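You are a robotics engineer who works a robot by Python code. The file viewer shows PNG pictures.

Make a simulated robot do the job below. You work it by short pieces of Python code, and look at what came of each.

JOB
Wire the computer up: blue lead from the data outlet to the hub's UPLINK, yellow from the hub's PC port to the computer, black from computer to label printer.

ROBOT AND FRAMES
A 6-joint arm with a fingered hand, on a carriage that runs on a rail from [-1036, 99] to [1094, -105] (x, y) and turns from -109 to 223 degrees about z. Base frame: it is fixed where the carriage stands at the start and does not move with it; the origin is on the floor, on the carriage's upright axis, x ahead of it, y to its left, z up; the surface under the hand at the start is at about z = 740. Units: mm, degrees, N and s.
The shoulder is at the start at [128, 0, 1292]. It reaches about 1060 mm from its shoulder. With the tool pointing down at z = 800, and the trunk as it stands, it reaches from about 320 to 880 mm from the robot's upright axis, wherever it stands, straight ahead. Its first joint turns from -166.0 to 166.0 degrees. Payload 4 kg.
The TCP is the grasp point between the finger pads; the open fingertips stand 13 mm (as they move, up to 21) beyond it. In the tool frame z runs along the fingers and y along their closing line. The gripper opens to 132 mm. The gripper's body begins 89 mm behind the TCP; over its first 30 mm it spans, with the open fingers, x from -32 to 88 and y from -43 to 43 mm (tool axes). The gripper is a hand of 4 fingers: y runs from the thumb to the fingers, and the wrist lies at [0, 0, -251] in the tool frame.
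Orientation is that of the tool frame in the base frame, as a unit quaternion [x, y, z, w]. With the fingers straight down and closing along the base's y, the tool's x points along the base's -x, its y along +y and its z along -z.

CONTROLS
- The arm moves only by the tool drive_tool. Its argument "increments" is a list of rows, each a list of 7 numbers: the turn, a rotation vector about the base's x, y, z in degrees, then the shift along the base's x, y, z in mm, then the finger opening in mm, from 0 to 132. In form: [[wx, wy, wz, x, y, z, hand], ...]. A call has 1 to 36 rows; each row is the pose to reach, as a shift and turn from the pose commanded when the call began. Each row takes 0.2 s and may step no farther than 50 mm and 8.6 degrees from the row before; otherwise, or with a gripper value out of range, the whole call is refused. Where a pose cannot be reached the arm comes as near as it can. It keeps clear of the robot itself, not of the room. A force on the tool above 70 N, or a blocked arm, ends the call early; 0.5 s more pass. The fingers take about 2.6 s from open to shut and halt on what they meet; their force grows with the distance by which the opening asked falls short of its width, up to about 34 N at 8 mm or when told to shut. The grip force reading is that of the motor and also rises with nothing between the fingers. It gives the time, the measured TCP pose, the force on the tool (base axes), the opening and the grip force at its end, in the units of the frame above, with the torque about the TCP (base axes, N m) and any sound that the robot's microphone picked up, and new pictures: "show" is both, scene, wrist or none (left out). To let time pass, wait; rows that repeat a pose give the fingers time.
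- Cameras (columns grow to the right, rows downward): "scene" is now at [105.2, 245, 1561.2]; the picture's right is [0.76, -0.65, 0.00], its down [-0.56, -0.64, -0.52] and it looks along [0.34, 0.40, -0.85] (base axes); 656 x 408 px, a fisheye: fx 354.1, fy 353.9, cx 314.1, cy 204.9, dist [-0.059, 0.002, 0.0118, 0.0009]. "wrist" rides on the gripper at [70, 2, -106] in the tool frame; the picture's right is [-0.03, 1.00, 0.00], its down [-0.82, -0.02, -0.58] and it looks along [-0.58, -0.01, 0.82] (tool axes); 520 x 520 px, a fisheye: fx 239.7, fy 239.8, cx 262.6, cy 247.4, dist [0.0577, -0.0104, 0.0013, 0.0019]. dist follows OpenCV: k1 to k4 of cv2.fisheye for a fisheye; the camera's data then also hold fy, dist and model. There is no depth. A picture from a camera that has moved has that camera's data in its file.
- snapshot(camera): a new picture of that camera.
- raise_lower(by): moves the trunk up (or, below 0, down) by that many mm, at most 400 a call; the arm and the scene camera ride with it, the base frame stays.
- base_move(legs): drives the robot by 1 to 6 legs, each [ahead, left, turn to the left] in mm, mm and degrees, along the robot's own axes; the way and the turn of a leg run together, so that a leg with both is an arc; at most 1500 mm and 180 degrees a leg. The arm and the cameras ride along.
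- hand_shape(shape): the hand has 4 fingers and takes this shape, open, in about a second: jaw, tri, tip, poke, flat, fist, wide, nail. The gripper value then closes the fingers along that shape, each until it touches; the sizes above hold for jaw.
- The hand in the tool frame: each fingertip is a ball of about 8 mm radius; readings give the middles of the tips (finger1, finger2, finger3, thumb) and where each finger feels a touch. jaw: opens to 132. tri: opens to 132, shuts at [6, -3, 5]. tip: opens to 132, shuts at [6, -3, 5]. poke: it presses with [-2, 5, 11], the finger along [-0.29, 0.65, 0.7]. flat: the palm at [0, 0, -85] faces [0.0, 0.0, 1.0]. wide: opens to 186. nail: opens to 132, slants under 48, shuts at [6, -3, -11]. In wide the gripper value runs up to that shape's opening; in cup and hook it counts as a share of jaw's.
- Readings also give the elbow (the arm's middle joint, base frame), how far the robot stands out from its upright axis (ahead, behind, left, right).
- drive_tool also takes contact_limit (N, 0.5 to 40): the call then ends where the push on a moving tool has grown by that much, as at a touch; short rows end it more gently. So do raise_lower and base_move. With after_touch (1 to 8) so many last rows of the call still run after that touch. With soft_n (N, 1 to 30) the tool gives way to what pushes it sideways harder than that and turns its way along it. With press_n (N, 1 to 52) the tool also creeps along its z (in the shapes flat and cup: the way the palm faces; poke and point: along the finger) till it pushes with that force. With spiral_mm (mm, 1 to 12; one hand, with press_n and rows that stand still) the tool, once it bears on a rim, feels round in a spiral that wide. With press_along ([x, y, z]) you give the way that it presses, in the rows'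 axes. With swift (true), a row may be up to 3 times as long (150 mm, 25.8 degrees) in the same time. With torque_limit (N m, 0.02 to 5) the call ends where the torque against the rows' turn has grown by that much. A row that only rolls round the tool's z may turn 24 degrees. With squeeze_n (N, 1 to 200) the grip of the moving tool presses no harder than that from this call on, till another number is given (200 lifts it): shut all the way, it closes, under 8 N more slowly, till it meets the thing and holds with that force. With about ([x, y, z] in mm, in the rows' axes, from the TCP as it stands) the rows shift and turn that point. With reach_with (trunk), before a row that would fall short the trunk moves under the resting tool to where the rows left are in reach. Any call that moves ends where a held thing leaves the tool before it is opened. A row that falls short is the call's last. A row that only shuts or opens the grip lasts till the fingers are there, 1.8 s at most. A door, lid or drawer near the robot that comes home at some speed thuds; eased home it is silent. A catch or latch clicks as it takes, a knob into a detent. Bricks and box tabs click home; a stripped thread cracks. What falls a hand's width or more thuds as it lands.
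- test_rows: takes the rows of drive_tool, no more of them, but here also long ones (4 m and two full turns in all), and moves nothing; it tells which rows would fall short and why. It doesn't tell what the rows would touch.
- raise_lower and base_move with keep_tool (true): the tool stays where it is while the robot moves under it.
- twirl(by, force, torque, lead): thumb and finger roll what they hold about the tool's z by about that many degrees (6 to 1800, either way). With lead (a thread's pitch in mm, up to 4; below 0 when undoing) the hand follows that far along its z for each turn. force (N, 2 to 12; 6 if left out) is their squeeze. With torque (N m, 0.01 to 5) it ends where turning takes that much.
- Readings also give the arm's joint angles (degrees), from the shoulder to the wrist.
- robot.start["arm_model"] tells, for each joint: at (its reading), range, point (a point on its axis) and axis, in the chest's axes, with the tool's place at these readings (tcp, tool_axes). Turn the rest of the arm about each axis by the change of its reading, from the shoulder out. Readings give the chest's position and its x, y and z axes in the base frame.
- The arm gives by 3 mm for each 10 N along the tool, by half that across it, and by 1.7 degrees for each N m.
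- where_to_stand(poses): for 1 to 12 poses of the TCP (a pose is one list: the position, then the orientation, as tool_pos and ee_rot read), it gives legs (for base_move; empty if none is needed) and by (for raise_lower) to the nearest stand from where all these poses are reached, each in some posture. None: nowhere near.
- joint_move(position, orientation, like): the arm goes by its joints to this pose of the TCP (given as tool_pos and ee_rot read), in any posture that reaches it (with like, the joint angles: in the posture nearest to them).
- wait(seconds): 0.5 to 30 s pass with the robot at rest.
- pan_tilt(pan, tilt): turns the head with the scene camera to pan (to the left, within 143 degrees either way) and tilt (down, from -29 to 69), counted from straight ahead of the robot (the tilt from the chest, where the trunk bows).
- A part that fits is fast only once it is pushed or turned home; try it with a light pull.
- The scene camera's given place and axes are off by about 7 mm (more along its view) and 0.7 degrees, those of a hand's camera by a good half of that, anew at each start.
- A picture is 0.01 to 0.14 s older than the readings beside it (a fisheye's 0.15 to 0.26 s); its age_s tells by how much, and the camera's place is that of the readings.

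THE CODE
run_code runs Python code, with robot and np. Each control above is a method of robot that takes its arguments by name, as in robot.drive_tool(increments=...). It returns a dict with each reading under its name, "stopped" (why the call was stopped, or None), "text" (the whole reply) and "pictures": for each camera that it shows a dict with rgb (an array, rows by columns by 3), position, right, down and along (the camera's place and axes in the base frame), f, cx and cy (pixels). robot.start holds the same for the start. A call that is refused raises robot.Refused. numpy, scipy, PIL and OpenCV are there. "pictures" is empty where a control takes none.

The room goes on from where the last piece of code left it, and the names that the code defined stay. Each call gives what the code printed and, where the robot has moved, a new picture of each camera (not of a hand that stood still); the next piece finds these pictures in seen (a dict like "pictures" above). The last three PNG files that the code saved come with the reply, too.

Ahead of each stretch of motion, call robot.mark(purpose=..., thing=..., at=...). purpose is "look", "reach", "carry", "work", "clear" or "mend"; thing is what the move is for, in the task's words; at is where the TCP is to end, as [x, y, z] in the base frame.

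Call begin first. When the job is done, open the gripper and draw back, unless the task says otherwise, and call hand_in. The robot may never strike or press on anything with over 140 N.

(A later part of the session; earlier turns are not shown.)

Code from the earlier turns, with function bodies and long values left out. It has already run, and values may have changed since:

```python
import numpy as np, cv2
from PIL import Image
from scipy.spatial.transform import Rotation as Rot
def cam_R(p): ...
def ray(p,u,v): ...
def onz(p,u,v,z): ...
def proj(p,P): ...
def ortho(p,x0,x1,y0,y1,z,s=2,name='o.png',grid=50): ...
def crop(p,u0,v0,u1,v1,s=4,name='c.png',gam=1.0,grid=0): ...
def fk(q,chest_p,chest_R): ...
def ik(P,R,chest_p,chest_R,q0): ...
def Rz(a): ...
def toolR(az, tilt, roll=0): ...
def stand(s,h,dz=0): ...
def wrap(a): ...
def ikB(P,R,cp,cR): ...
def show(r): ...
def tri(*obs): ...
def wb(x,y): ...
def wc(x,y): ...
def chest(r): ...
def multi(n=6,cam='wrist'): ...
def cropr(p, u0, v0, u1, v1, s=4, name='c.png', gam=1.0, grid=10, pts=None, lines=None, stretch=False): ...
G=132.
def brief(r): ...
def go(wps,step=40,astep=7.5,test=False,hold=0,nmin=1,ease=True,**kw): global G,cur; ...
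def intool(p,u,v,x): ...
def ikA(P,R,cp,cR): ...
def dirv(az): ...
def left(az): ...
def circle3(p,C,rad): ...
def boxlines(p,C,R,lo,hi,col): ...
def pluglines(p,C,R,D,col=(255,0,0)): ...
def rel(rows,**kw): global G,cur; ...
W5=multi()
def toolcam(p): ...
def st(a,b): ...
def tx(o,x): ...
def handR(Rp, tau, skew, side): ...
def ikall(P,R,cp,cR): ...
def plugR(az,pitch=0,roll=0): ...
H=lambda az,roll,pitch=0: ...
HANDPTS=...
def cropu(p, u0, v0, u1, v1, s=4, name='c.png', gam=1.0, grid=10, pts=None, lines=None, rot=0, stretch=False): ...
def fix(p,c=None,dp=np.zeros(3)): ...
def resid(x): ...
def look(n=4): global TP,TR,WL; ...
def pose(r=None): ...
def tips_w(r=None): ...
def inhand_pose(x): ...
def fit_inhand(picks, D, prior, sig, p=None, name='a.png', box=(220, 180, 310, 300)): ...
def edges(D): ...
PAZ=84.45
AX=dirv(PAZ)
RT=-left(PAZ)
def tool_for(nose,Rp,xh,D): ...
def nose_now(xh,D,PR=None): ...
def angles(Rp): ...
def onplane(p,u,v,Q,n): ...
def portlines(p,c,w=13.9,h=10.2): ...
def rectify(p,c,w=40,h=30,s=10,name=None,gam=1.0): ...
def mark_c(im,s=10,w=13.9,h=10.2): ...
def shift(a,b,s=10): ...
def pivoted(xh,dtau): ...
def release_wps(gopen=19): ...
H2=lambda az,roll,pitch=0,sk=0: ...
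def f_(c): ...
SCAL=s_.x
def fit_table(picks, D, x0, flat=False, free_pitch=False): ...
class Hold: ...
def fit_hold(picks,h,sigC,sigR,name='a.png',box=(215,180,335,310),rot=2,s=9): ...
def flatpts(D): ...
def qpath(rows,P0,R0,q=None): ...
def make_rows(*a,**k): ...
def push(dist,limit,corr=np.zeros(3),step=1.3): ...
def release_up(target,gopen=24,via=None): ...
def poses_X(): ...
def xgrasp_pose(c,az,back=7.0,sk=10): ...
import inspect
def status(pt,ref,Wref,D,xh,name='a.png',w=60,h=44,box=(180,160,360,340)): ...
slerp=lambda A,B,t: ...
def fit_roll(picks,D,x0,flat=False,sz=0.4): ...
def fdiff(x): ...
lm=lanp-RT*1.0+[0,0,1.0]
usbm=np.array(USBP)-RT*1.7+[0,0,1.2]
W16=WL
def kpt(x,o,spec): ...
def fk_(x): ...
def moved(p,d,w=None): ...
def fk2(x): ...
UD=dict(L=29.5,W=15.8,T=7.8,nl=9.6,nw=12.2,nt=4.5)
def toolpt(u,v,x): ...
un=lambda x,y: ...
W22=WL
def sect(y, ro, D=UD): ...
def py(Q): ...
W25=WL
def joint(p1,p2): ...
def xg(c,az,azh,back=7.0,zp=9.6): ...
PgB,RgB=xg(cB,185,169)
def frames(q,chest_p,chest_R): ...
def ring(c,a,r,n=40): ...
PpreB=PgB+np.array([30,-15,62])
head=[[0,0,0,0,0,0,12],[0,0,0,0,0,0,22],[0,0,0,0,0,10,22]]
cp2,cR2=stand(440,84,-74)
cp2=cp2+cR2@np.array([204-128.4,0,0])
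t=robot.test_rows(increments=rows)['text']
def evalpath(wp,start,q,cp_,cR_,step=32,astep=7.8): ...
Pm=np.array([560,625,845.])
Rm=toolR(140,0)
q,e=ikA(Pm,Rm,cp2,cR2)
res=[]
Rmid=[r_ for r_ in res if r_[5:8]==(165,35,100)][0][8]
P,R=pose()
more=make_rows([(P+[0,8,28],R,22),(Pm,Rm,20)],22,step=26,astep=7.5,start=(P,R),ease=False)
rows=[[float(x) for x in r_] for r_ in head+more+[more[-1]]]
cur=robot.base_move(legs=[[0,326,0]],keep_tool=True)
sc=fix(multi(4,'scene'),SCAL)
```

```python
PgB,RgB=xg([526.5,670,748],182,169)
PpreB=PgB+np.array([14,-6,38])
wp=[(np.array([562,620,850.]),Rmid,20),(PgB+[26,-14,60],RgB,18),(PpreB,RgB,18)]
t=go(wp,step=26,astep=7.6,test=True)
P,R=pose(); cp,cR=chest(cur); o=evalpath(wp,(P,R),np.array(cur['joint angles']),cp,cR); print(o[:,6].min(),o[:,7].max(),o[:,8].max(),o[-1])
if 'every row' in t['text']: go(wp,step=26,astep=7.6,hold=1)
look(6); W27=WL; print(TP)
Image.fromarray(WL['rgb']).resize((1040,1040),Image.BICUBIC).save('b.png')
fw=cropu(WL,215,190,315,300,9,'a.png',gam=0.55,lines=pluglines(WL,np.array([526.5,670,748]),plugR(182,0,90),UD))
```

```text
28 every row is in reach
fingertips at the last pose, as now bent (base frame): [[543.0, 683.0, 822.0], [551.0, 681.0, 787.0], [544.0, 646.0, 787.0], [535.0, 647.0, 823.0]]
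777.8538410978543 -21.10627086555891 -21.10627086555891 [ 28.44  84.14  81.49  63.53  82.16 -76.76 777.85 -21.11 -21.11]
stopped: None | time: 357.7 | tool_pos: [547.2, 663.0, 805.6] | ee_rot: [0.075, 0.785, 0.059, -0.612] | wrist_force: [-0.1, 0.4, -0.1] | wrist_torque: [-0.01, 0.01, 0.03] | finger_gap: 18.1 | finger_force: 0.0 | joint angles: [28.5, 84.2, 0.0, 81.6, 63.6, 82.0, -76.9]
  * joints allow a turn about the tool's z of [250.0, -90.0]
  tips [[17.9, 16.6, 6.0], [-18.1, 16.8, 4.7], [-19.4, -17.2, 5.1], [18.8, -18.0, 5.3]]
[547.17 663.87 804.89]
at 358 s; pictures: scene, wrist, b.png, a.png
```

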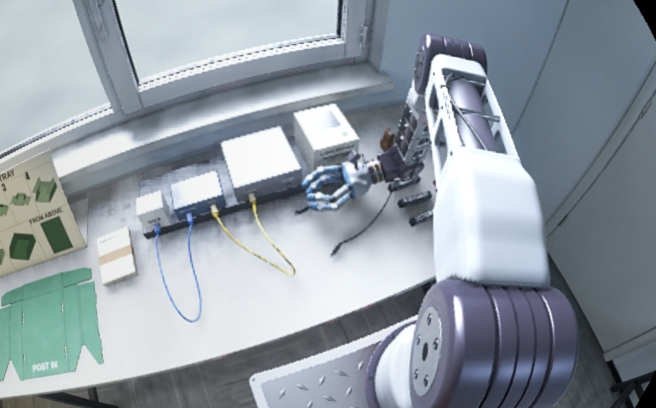

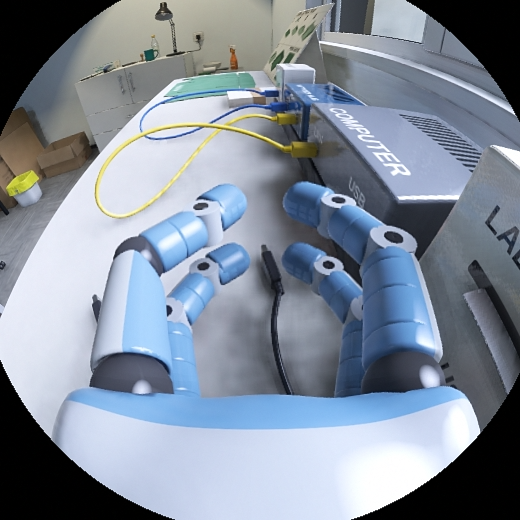

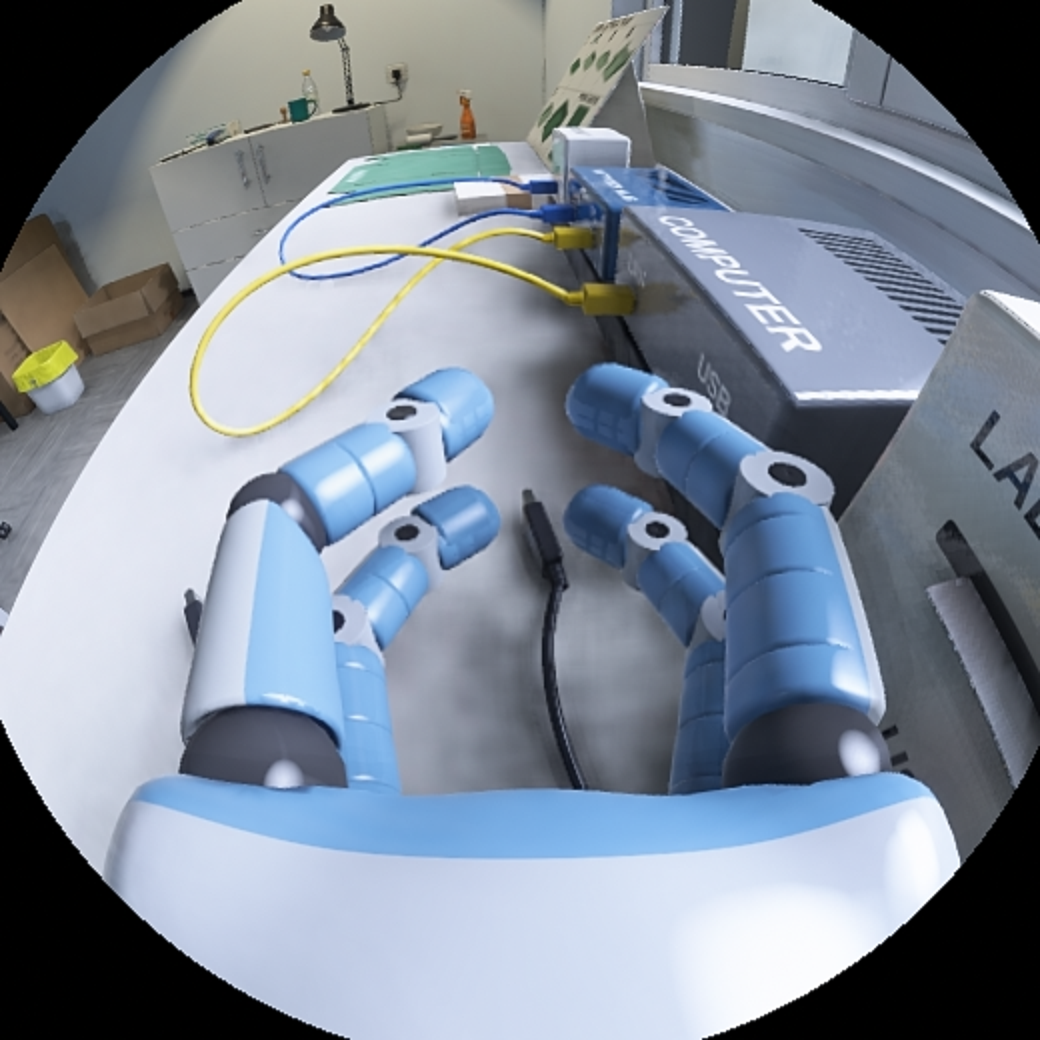

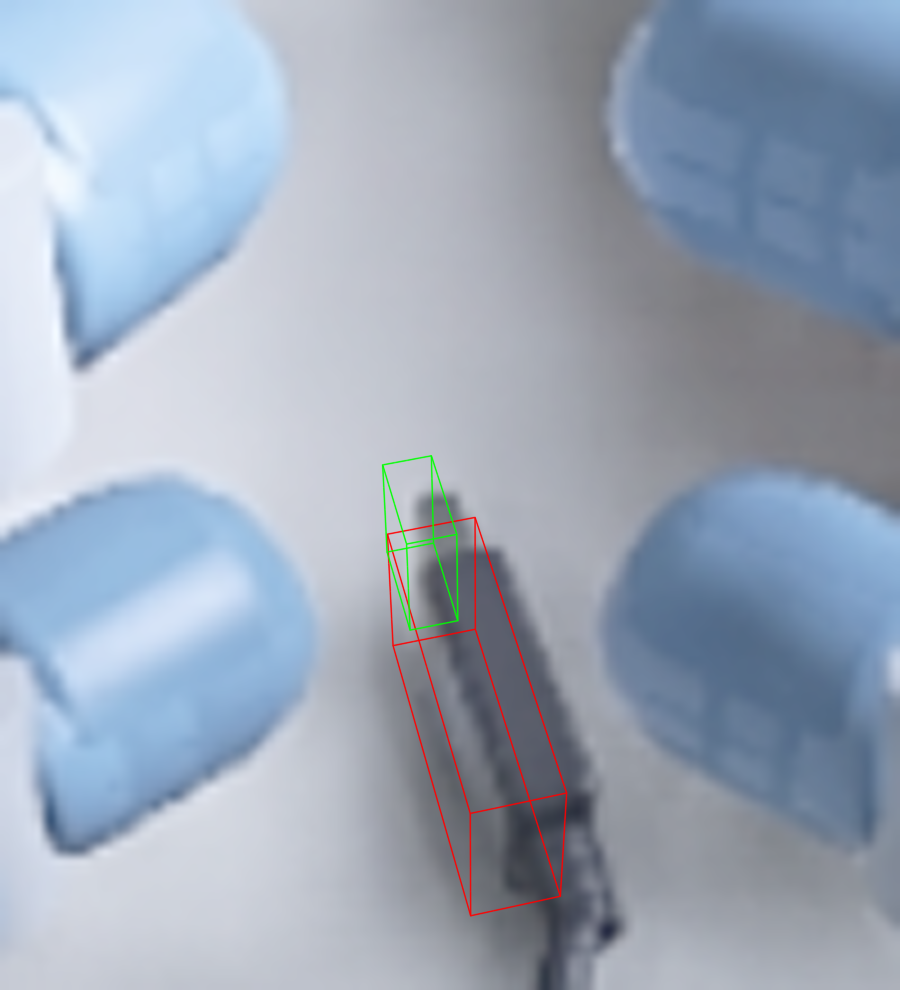

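```python
picks=[((1,-1,1),fw(428,560)),((1,1,1),fw(502,546)),((-1,-1,1),fw(512,812)),((-1,1,1),fw(594,796)),((-1,-1,-1),fw(506,892))]
UDs=dict(UD,L=28.5,W=15,T=7.0)
cB,azB,roB=fit_roll(picks,UDs,[527,672,182],sz=0.5)
cropu(WL,245,230,305,310,12,'a.png',gam=0.55,lines=pluglines(WL,cB,plugR(azB,0,90+roB),UD))
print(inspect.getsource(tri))
half=lambda p,x,y:(p,(x+.5)/2-.5,(y+.5)/2-.5)
print('label corner',tri([half(W27,927,588),(W25,*un(941,778))]))
print('tray',[onz(*half(W27,x,y),768) for x,y in ((575,270),(630,325))])
PgB,RgB=xg(cB,azB,170,back=7.5); print(PgB,TP)
for nm,q in (('mid joint low',[-18,44,-42]),('mid joint up',[18,44,-42]),('palm',[30,46,-100]),('palm',[-30,46,-100])):
    w=PgB+RgB@np.array(q); print(nm,w,(w-lm)@AX)
```

```text
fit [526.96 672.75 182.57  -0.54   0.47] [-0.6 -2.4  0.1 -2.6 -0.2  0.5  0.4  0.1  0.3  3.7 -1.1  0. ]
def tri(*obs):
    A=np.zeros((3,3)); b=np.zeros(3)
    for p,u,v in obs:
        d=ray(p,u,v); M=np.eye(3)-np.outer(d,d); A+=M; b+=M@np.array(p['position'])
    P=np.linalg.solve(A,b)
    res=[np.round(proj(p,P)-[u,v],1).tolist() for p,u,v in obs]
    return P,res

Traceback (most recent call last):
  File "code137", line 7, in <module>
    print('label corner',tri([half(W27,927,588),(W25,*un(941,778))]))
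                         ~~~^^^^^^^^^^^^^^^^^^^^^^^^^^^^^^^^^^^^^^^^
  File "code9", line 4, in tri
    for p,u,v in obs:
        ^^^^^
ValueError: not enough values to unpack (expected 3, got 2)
at 358 s; pictures: a.png
```

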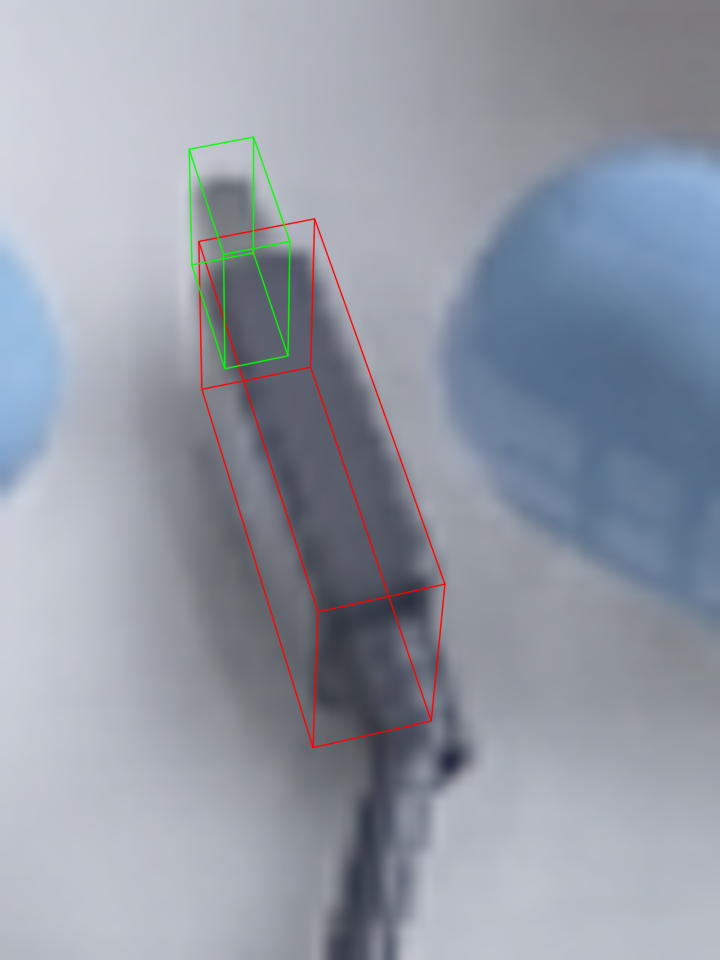

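```python
UD=dict(L=28.4,W=15.2,T=7.4,nl=9.4,nw=12.2,nt=4.5)
print('label corner',tri(half(W27,927,588),(W25,*un(941,778))))
print('tray',[onz(*half(W27,x,y),768) for x,y in ((575,270),(630,325))])
PgB,RgB=xg(cB,azB,169,back=7.2,zp=9.8); print(PgB,TP)
for nm,q in (('mid joint low',[-18,44.5,-42]),('mid joint up',[18,44.5,-42]),('palm',[30,46,-100]),('palm',[-30,46,-100])):
    w=PgB+RgB@np.array(q); print(nm,w,(w-lm)@AX)
print('tray front from ortho',(np.array([600,721.5,750])-lm)@AX,(np.array([720,710.5,745])-lm)@AX)
```

```text
label corner (array([619.93, 705.02, 852.49]), [[7.9, -1.4], [9.6, 1.4]])
tray [array([333.09, 739.57, 768.  ]), array([412.67, 748.22, 768.  ])]
[534.45 673.01 768.43] [547.17 663.87 804.89]
mid joint low [587.22 708.09 761.12] -20.029112893426102
mid joint up [578.67 709.75 796.05] -19.201939720139652
palm [631.35 701.04 821.73] -22.77803510337081
palm [645.6  698.27 763.51] -24.156657058848335
tray front from ortho -5.443688146936108 -4.78639855081594
at 358 s; pictures: none, as the robot has not moved
```

```python
robot.mark(purpose='reach',thing="the black lead's plug for the computer",at=[float(x) for x in PgB])
go([(PgB+[4,-3,18],RgB,18),(PgB+[0,-0.5,2.0],RgB,18)],step=10,hold=1,contact_limit=6)
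look(6); print(TP,tips_w())
fw=cropu(WL,225,200,305,300,10,'a.png',gam=0.55,lines=pluglines(WL,cB,plugR(azB,0,90),UD))
fw=cropu(WL,225,200,305,300,10,'b.png',gam=0.55)
```

```text
stopped: None | time: 359.6 | tool_pos: [535.2, 671.2, 772.4] | ee_rot: [0.076, 0.785, 0.06, -0.612] | wrist_force: [-0.7, 0.1, -0.8] | wrist_torque: [0.0, -0.01, 0.01] | finger_gap: 18.1 | finger_force: 0.0 | joint angles: [27.0, 88.7, 0.0, 77.0, 65.0, 81.7, -76.7]
  * joints allow a turn about the tool's z of [240.0, -90.0]
  tips [[17.9, 16.6, 6.0], [-18.1, 16.8, 4.7], [-19.4, -17.2, 5.1], [18.8, -18.0, 5.3]]
[533.85 672.05 772.26] [[527.05 690.29 788.17]
 [536.98 688.59 753.58]
 [530.33 655.25 752.18]
 [520.81 656.25 789.17]]
at 360 s; pictures: scene, wrist, a.png, b.png
```

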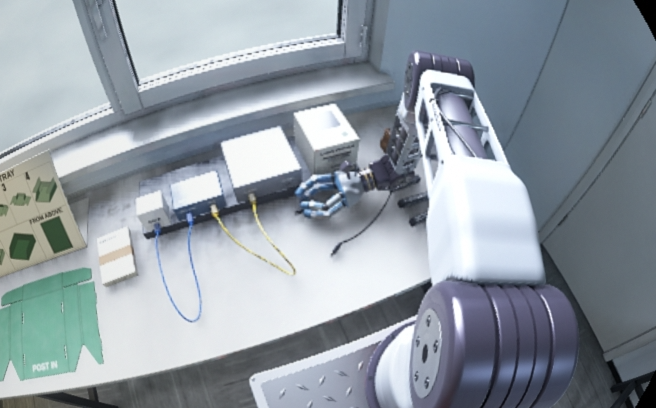

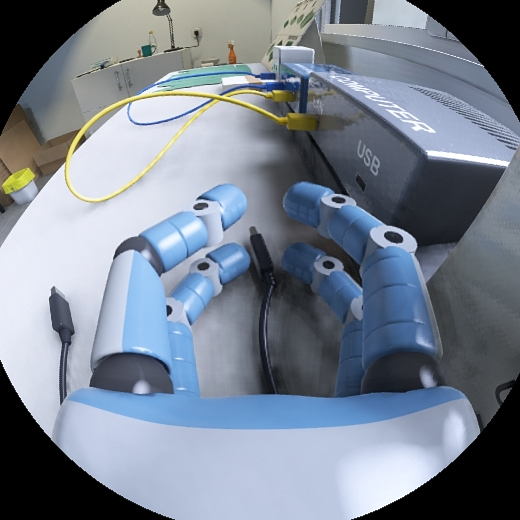

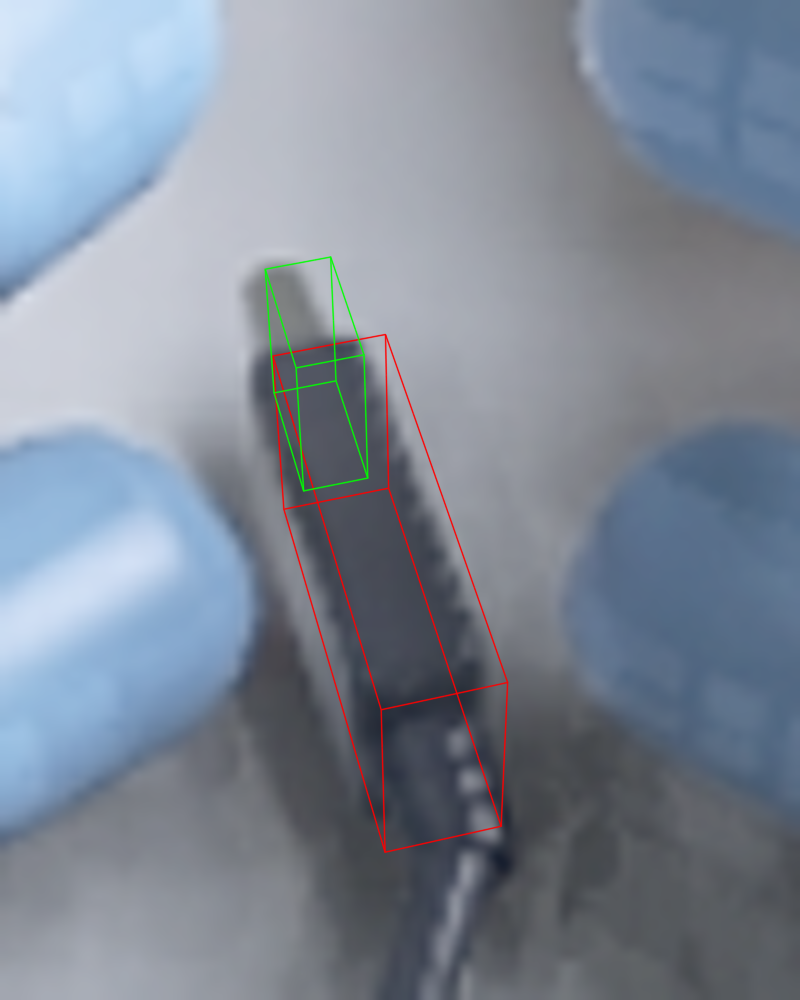

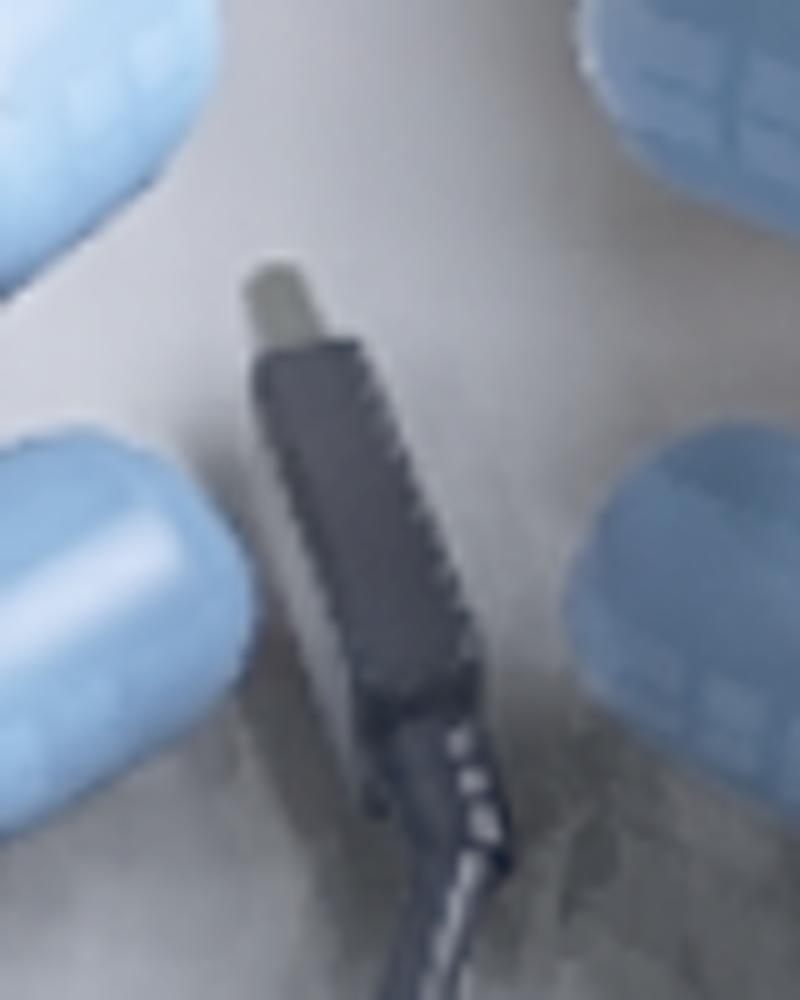

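```python
d=np.array([0.3,-0.6,-3.2])
rel([[0,0,0,*(d*.6),18],[0,0,0,*d,15],[0,0,0,*d,11],[0,0,0,*d,2.5],[0,0,0,*d,2.5]])
look(6); print(TP,tips_w())
fw=cropu(WL,230,205,300,295,11,'a.png',gam=0.5)
```

```text
stopped: None | time: 362.2 | tool_pos: [535.8, 669.8, 768.5] | ee_rot: [0.076, 0.785, 0.06, -0.612] | wrist_force: [-0.7, 0.7, 0.1] | wrist_torque: [0.03, 0.02, -0.02] | finger_gap: 1.3 | finger_force: 33.8 | joint angles: [27.1, 89.1, 0.0, 76.5, 64.9, 81.7, -76.7]
  * mean force [-0.07, -0.06, -0.14]
  * touch [None, [-19.4, 3.7, 3.1], [-18.3, -4.3, 3.3], None]
  * joints allow a turn about the tool's z of [240.0, -90.0]
  tips [[17.7, 5.6, 3.6], [-18.5, 8.6, 2.7], [-17.6, -9.0, 4.3], [18.0, -3.4, 4.6]]
[536.12 670.96 768.57] [[529.52 677.93 784.87]
 [539.65 679.07 749.99]
 [534.53 662.13 750.44]
 [526.76 669.3  784.9 ]]
at 362 s; pictures: scene, wrist, a.png
```

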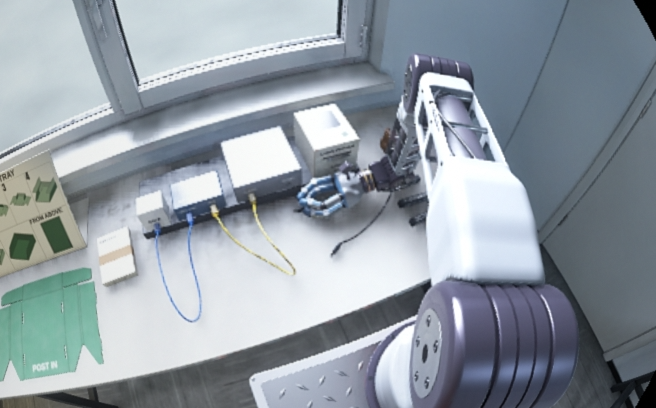

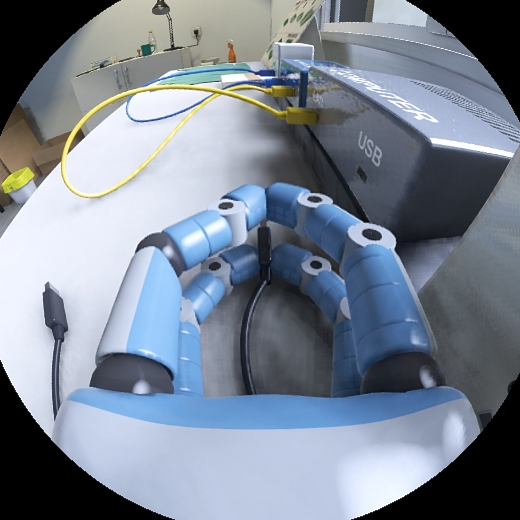

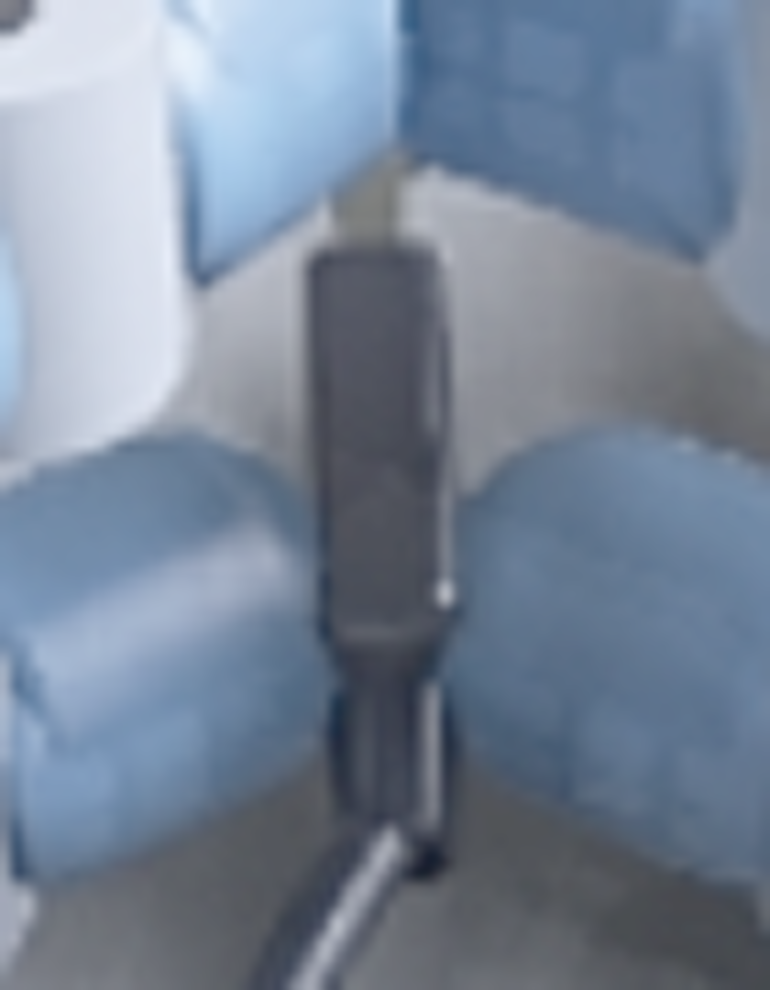

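```python
W28=WL
E=edges(UD)
picks=[(E['left'],fw(308,275)),(E['left'],fw(319,615)),(E['right'],fw(442,275)),(E['right'],fw(461,600)),(E['front'],fw(335,245)),(E['front'],fw(420,244)),(E['rear'],fw(350,636)),(E['rear'],fw(425,632)),(E['nleft'],fw(333,222)),(E['nright'],fw(401,222))]
XB=fit_inhand(picks,UD,[-17.7,-0.3,13,76,2,0],[0.6,1.5,3,1.5,5,1.5],box=(230,205,300,295))
P,R=pose()
P2,R2=tool_for(usbm-AX*52+[0,0,18],plugR(PAZ,-4,180),XB,UD); print(P2)
wpc=[(P+[0,-5,22],R,G),(P+[0,-22,65],slerp(R,R2,0.15),G),(np.array([532,632,862.]),slerp(R,R2,0.55),G),(P2+[0,-8,22],slerp(R,R2,0.95),G),(P2,R2,G)]
t=go(wpc,step=26,astep=6.5,test=True)
cp,cR=chest(cur); o=evalpath(wpc,(P,R),np.array(cur['joint angles']),cp,cR,step=26,astep=6.5); print(np.round(o))
```

```text
fit [-17.77   0.15  13.26  75.99   1.74   0.32] sd [0.53 0.19 0.85 0.7  0.38 1.39] res [ 0.2  0.3  1.1 -0.5 -0.2  0.2  0.2 -0.2  0.6 -1.7 -0.1  0.3  0.1 -0.  -0.1  0.2]
[528.73 649.55 810.96]
23 every row is in reach
fingertips at the last pose, as now bent (base frame): [[546.0, 656.0, 805.0], [510.0, 649.0, 802.0], [510.0, 652.0, 819.0], [546.0, 657.0, 814.0]]
[[ 27.  86.  81.  65.  82. -77. 764. -21. -21.]
 [ 29.  85.  84.  68.  83. -75. 777. -27. -27.]
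 [ 30.  84.  88.  70.  85. -73. 786. -34. -34.]
 [ 31.  83.  91.  73.  87. -71. 793. -40. -40.]
 [ 31.  84.  93.  76.  88. -69. 792. -45. -45.]
 [ 32.  84.  95.  79.  90. -67. 785. -50. -50.]
 [ 32.  85.  97.  82.  91. -65. 779. -55. -55.]
 [ 33.  85. 100.  85.  93. -63. 774. -57. -57.]
 [ 33.  85. 103.  89.  94. -61. 772. -59. -59.]
 [ 33.  85. 105.  92.  96. -59. 771. -62. -62.]
 [ 33.  86. 108.  96.  97. -57. 773. -65. -65.]
 [ 32.  86. 111. 100.  99. -54. 772. -66. -66.]
 [ 31.  87. 112. 105. 101. -51. 770. -66. -66.]
 [ 30.  88. 114. 110. 103. -48. 770. -66. -66.]
 [ 28.  88. 116. 115. 105. -44. 772. -67. -67.]
 [ 26.  89. 118. 120. 107. -40. 776. -68. -68.]
 [ 24.  89. 120. 126. 109. -35. 782. -69. -69.]
 [ 22.  89. 121. 133. 111. -30. 783. -71. -71.]
 [ 19.  89. 123. 139. 112. -23. 784. -71. -71.]
 [ 16.  90. 121. 147. 111. -16. 765. -63. -63.]]
at 362 s; pictures: scene, wrist, a.png
```

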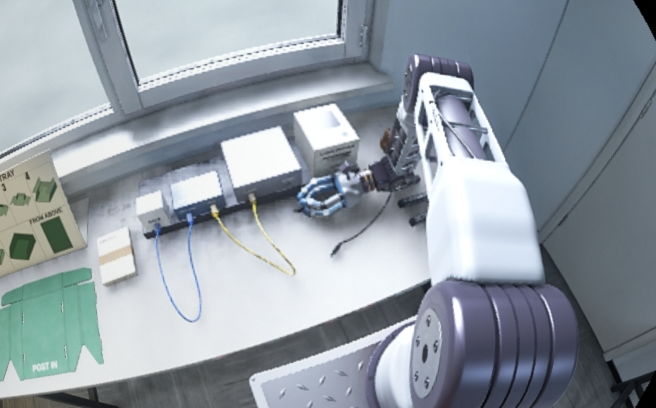

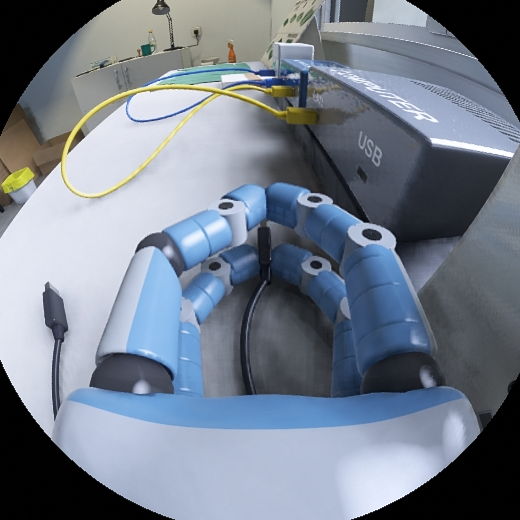

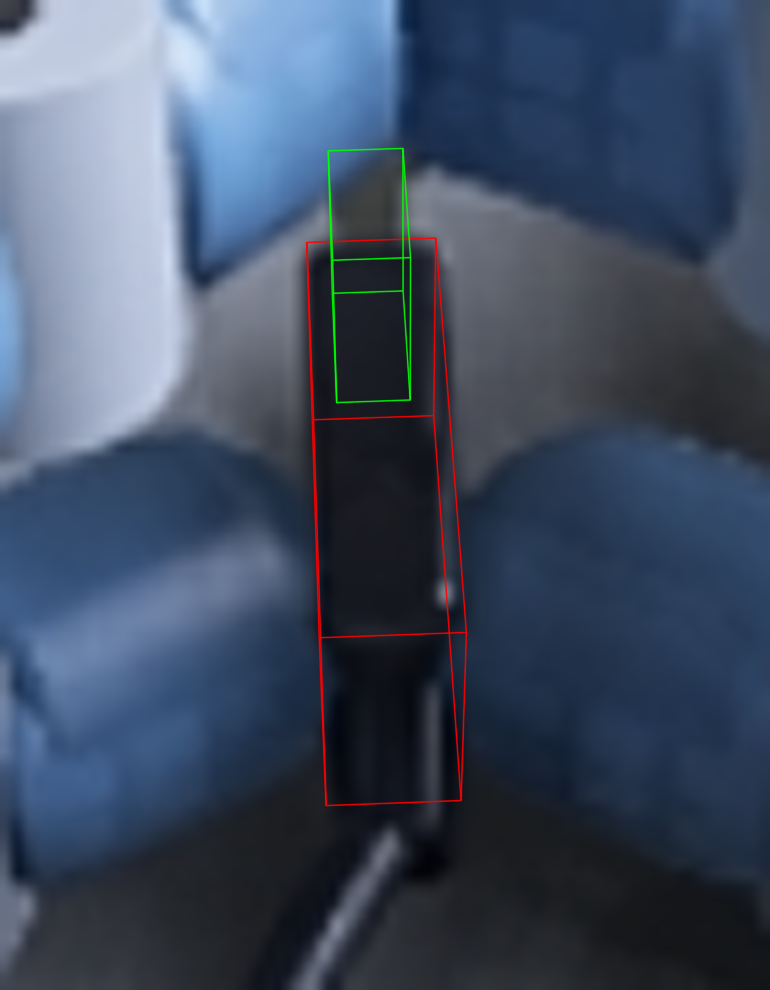

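```python
def carry_wps(P,R,xh,P2,R2,mid,n=6):
    C,Ri=inhand_pose(xh); a0=angles(R@Ri); a1=angles(R2@Ri); print(a0,a1)
    out=[(P+[0,-4,20],R,G)]; A=P+[0,-8,40]; B=P2+[0,0,14]-AX*6
    for t in np.linspace(0,1,n+1)[1:]:
        Pt=(1-t)**2*A+2*t*(1-t)*np.array(mid)+t*t*B
        az=a0[0]%360+(a1[0]%360-a0[0]%360)*t; ro=a0[2]%360+(a1[2]%360-a0[2]%360)*t; pi=a0[1]+(a1[1]-a0[1])*t
        out.append((Pt,plugR(az,pi,ro)@Ri.T,G))
    return out+[(P2,R2,G)]
wpc=carry_wps(P,R,XB,P2,R2,[530,625,865])
o=evalpath(wpc,(P,R),np.array(cur['joint angles']),cp,cR,step=26,astep=6.5); print(np.round(o[::2]))
t=go(wpc,step=26,astep=6.5,test=True)
robot.mark(purpose='carry',thing="black lead's plug to the computer's USB port",at=[float(x) for x in P2+AX*61-[0,0,18]])
if 'every row' in t['text'] and o[:,6].min()>755 and o[:,7].max()<-12: go(wpc,step=26,astep=6.5,hold=2)
print(cur.get('mean force'))
look(6); W29=WL
Image.fromarray(np.rot90(WL['rgb'],3)).resize((1040,1040),Image.BICUBIC).save('b.png')
sc=fix(multi(4,'scene'),SCAL); ortho(sc,380,900,380,800,745,2,'o.png')
T=fix(toolcam(W5)); T['rgb']=WL['rgb']; C,Ri=inhand_pose(XB)
fw=cropu(T,230,205,300,295,11,'a.png',gam=0.45,lines=pluglines(T,C,Ri,UD))
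```

```text
[170.66  -0.13  90.23] [ 84.45  -4.   180.  ]
[[ 27.  86.  81.  65.  81. -77. 762. -20. -20.]
 [ 29.  81.  91.  71.  78. -72. 781. -30. -30.]
 [ 30.  78.  99.  78.  76. -67. 791. -41. -41.]
 [ 31.  77. 105.  85.  75. -62. 792. -51. -51.]
 [ 31.  77. 110.  92.  77. -58. 792. -54. -54.]
 [ 31.  77. 114. 100.  79. -53. 792. -59. -59.]
 [ 30.  79. 118. 108.  84. -49. 790. -63. -63.]
 [ 29.  81. 121. 116.  90. -43. 788. -67. -67.]
 [ 26.  83. 123. 126.  97. -36. 786. -70. -70.]
 [ 21.  87. 124. 137. 106. -26. 782. -69. -69.]
 [ 16.  90. 121. 147. 111. -16. 765. -63. -63.]]
25 every row is in reach
fingertips at the last pose, as now bent (base frame): [[546.0, 656.0, 805.0], [510.0, 649.0, 802.0], [510.0, 652.0, 819.0], [546.0, 657.0, 814.0]]
stopped: None | time: 367.8 | tool_pos: [528.6, 649.5, 811.8] | ee_rot: [0.739, 0.05, -0.055, -0.67] | wrist_force: [0.1, -0.8, 0.6] | wrist_torque: [0.02, 0.01, 0.03] | finger_gap: 1.4 | finger_force: 33.9 | joint angles: [15.6, 90.1, 0.0, 121.4, 147.1, 111.5, -15.7]
  * mean force [0.0, 0.03, -0.29]
  * touch [None, [-19.0, 4.3, 2.4], [-18.5, -4.1, 4.2], None]
  * joints allow a turn about the tool's z of [180.0, -150.0]
  tips [[17.7, 5.6, 3.6], [-18.5, 8.6, 2.7], [-17.2, -9.1, 3.6], [18.0, -3.4, 4.6]]
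[0.0, 0.03, -0.29]
at 370 s; pictures: scene, wrist, b.png, o.png, a.png
```

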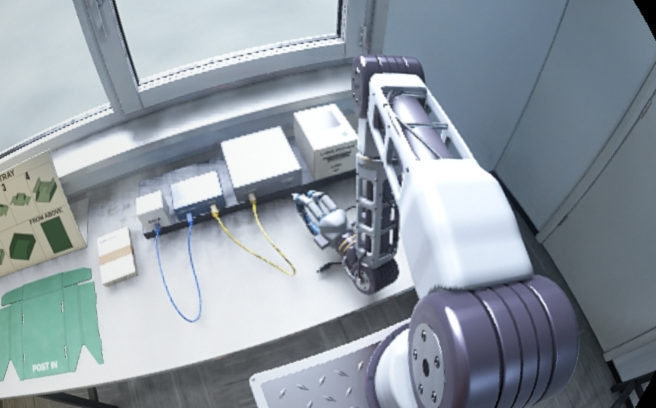

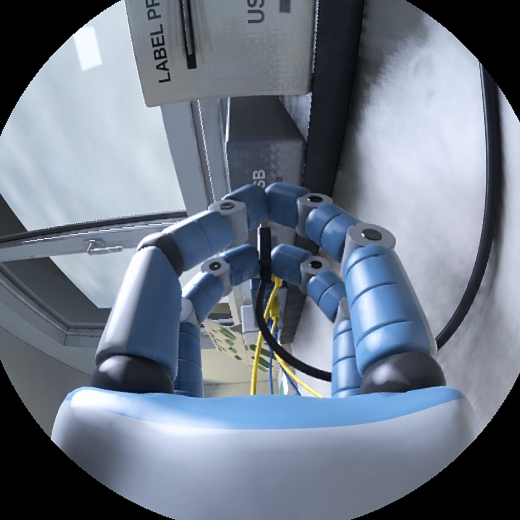

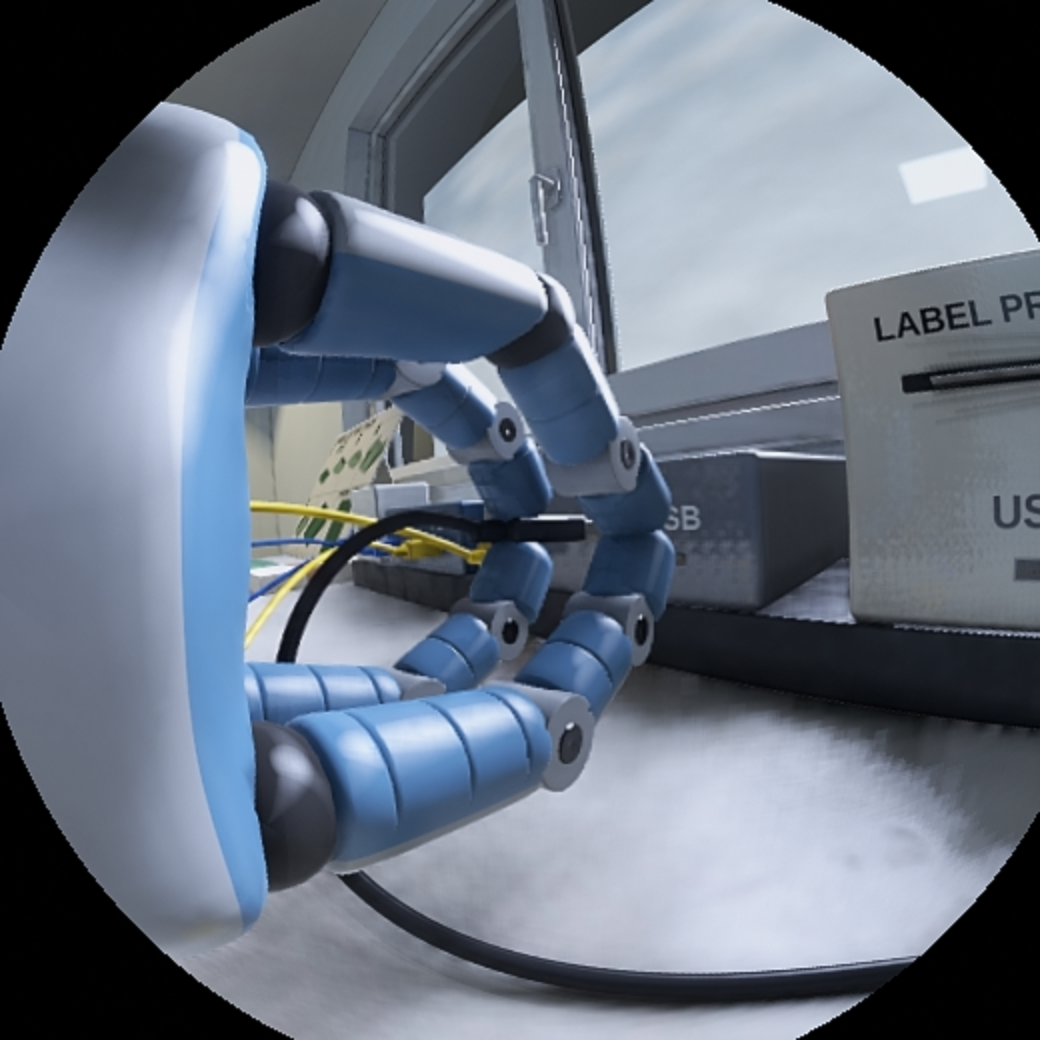

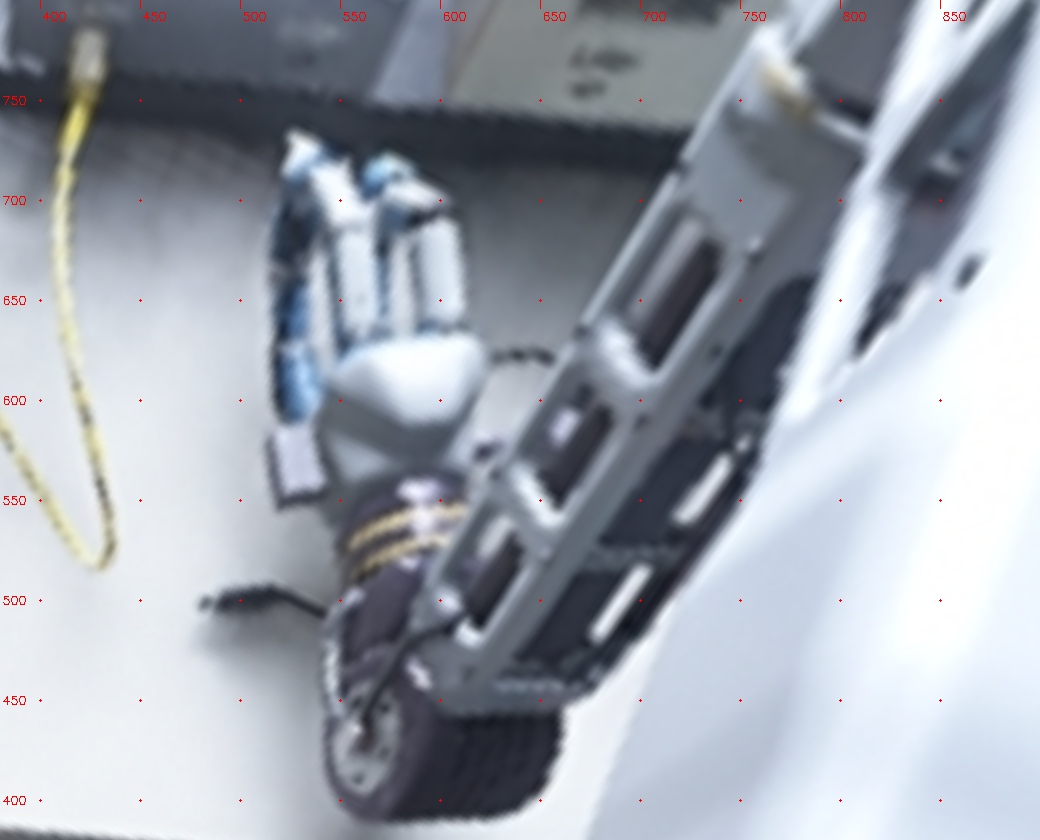

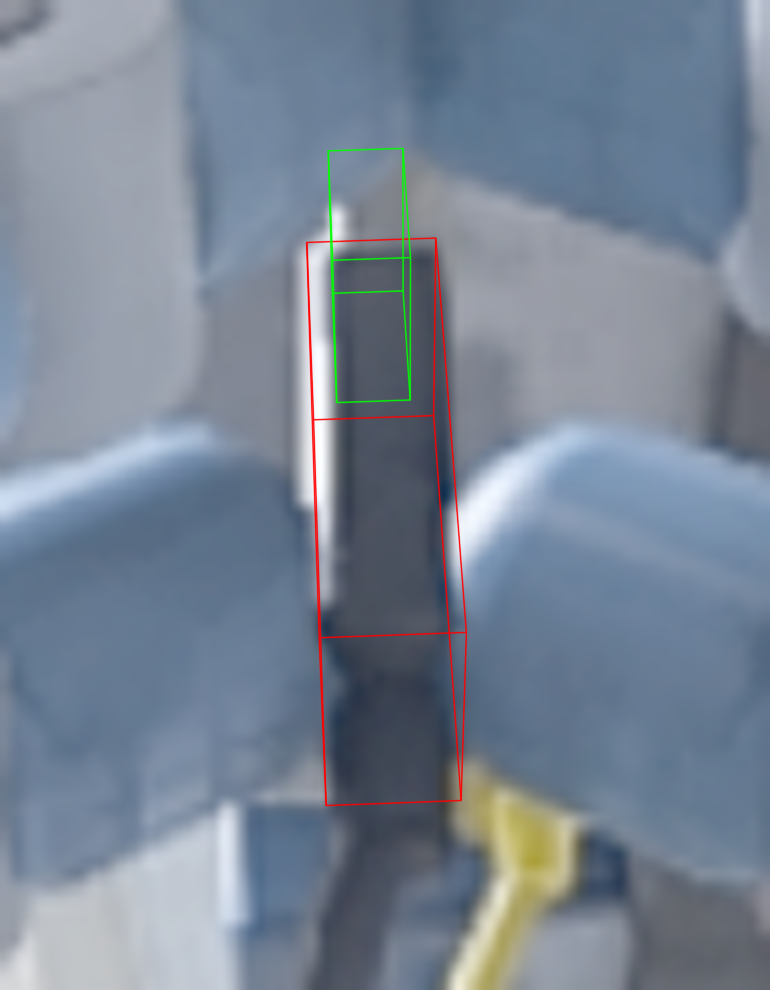

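```python
cref=usbm+RT*14+[0,0,8]
a=rectify(W29,cref,76,60,name='a.png',gam=0.6); b=rectify(W16,cref,76,60,name='b.png',gam=0.6); c=rectify(W22,cref,76,60,name='c.png',gam=0.6)
n,Rp=nose_now(XB,UD,(TP,TR)); print(n,(usbm-n)@AX,(usbm-n)@RT,(usbm-n)[2],angles(Rp))
```

```text
[512.19 683.5  808.93] 51.838809861445945 -0.6990502305829358 -18.730560239741862 [ 84.32  -3.81 179.79]
at 370 s; pictures: a.png, b.png, c.png
```

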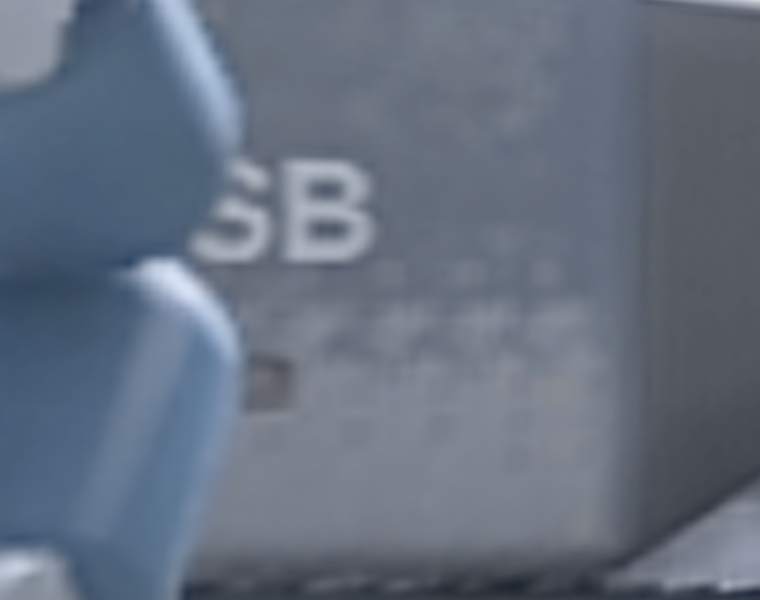

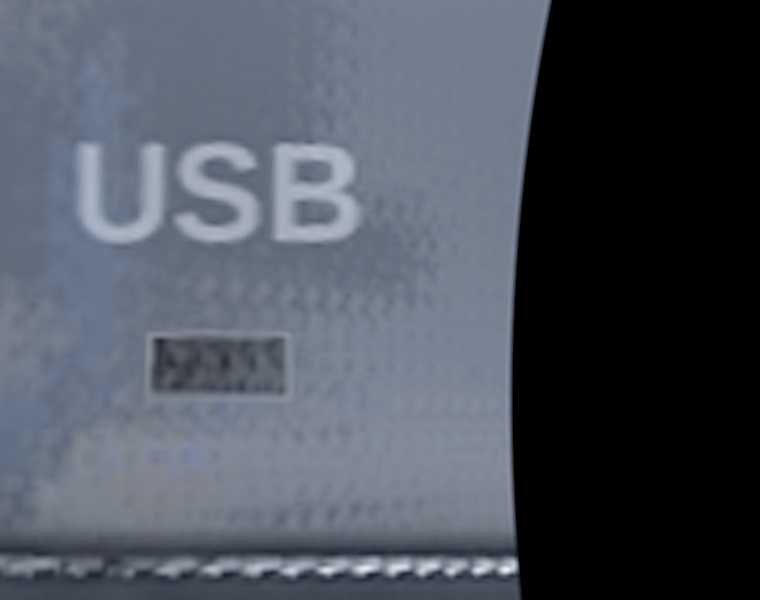

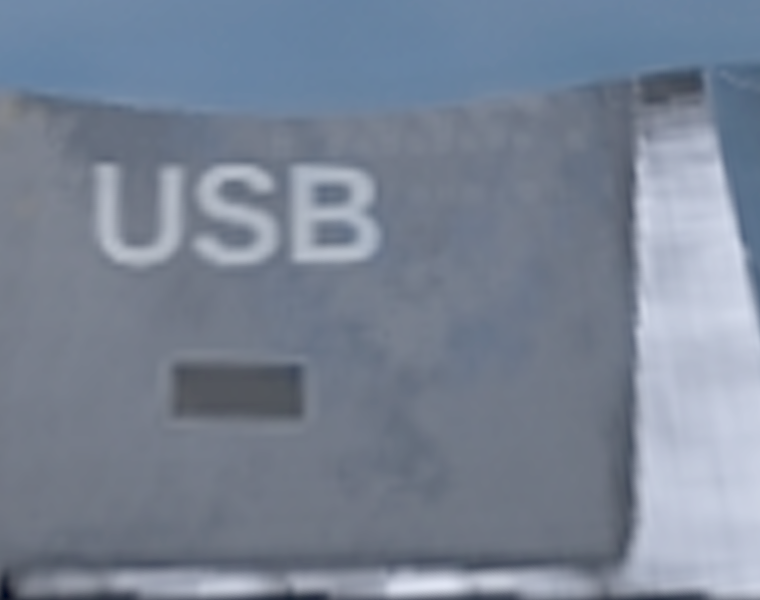

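```python
um=usbm-RT*1.2+[0,0,-0.4]
P1,R1=tool_for(um-AX*5.0+[0,0,0.2],plugR(PAZ,-3.0,180),XB,UD)
print((P1+HANDPTS@R1.T)[:,2].min())
robot.mark(purpose='carry',thing="black lead's plug to the computer's USB port",at=[float(x) for x in P1+AX*14])
go([(P1-AX*20+[0,0,7],R1,G),(P1,R1,G)],step=11,hold=2)
print(cur.get('mean force'))
refP=um+RT*92+[0,0,70]
p2,n=status(um,refP,W29,UD,XB,w=44,h=44)
W30=WL
for ref,w,h in ((um+RT*88+[0,0,-12],30,26),(um+RT*42+[0,0,-14],24,22),(um+RT*42+[0,0,40],24,22)):
    print(shift(rectify(W29,ref,w,h),rectify(WL,ref,w,h)))
a=rectify(W29,um+RT*75+[0,0,30],120,130,s=4); b=rectify(WL,um+RT*75+[0,0,30],120,130,s=4)
Image.fromarray(np.hstack([a,b])).save('r.png')
Image.fromarray(np.rot90(WL['rgb'],3)).resize((1040,1040),Image.BICUBIC).save('b.png')
```

```text
745.5335379625446
stopped: None | time: 372.2 | tool_pos: [529.4, 696.3, 791.6] | ee_rot: [0.734, 0.049, -0.055, -0.675] | wrist_force: [-0.5, -0.5, -0.9] | wrist_torque: [-0.03, 0.0, -0.01] | finger_gap: 1.4 | finger_force: 34.1 | joint angles: [12.6, 90.9, 0.0, 113.4, 151.2, 106.8, -10.5]
  * mean force [0.16, -0.01, -0.44]
  * touch [None, [-18.6, 4.5, 3.1], [-17.8, -4.0, 3.1], None]
  * joints allow a turn about the tool's z of [180.0, -160.0]
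  tips [[17.7, 5.6, 3.6], [-18.5, 8.6, 2.7], [-17.2, -9.1, 3.6], [18.0, -3.4, 4.6]]
[0.16, -0.01, -0.44]
odometry -1.1 0.2 0.92 | port-nose: along 5.29 right 0.95 up 0.31 [ 84.34  -3.05 179.98]
(-1.8, 0.3, 0.81)
(5.0, 0.6, 0.65)
(5.0, -4.1, 0.66)
at 373 s; pictures: scene, wrist, a.png, r.png, b.png
```

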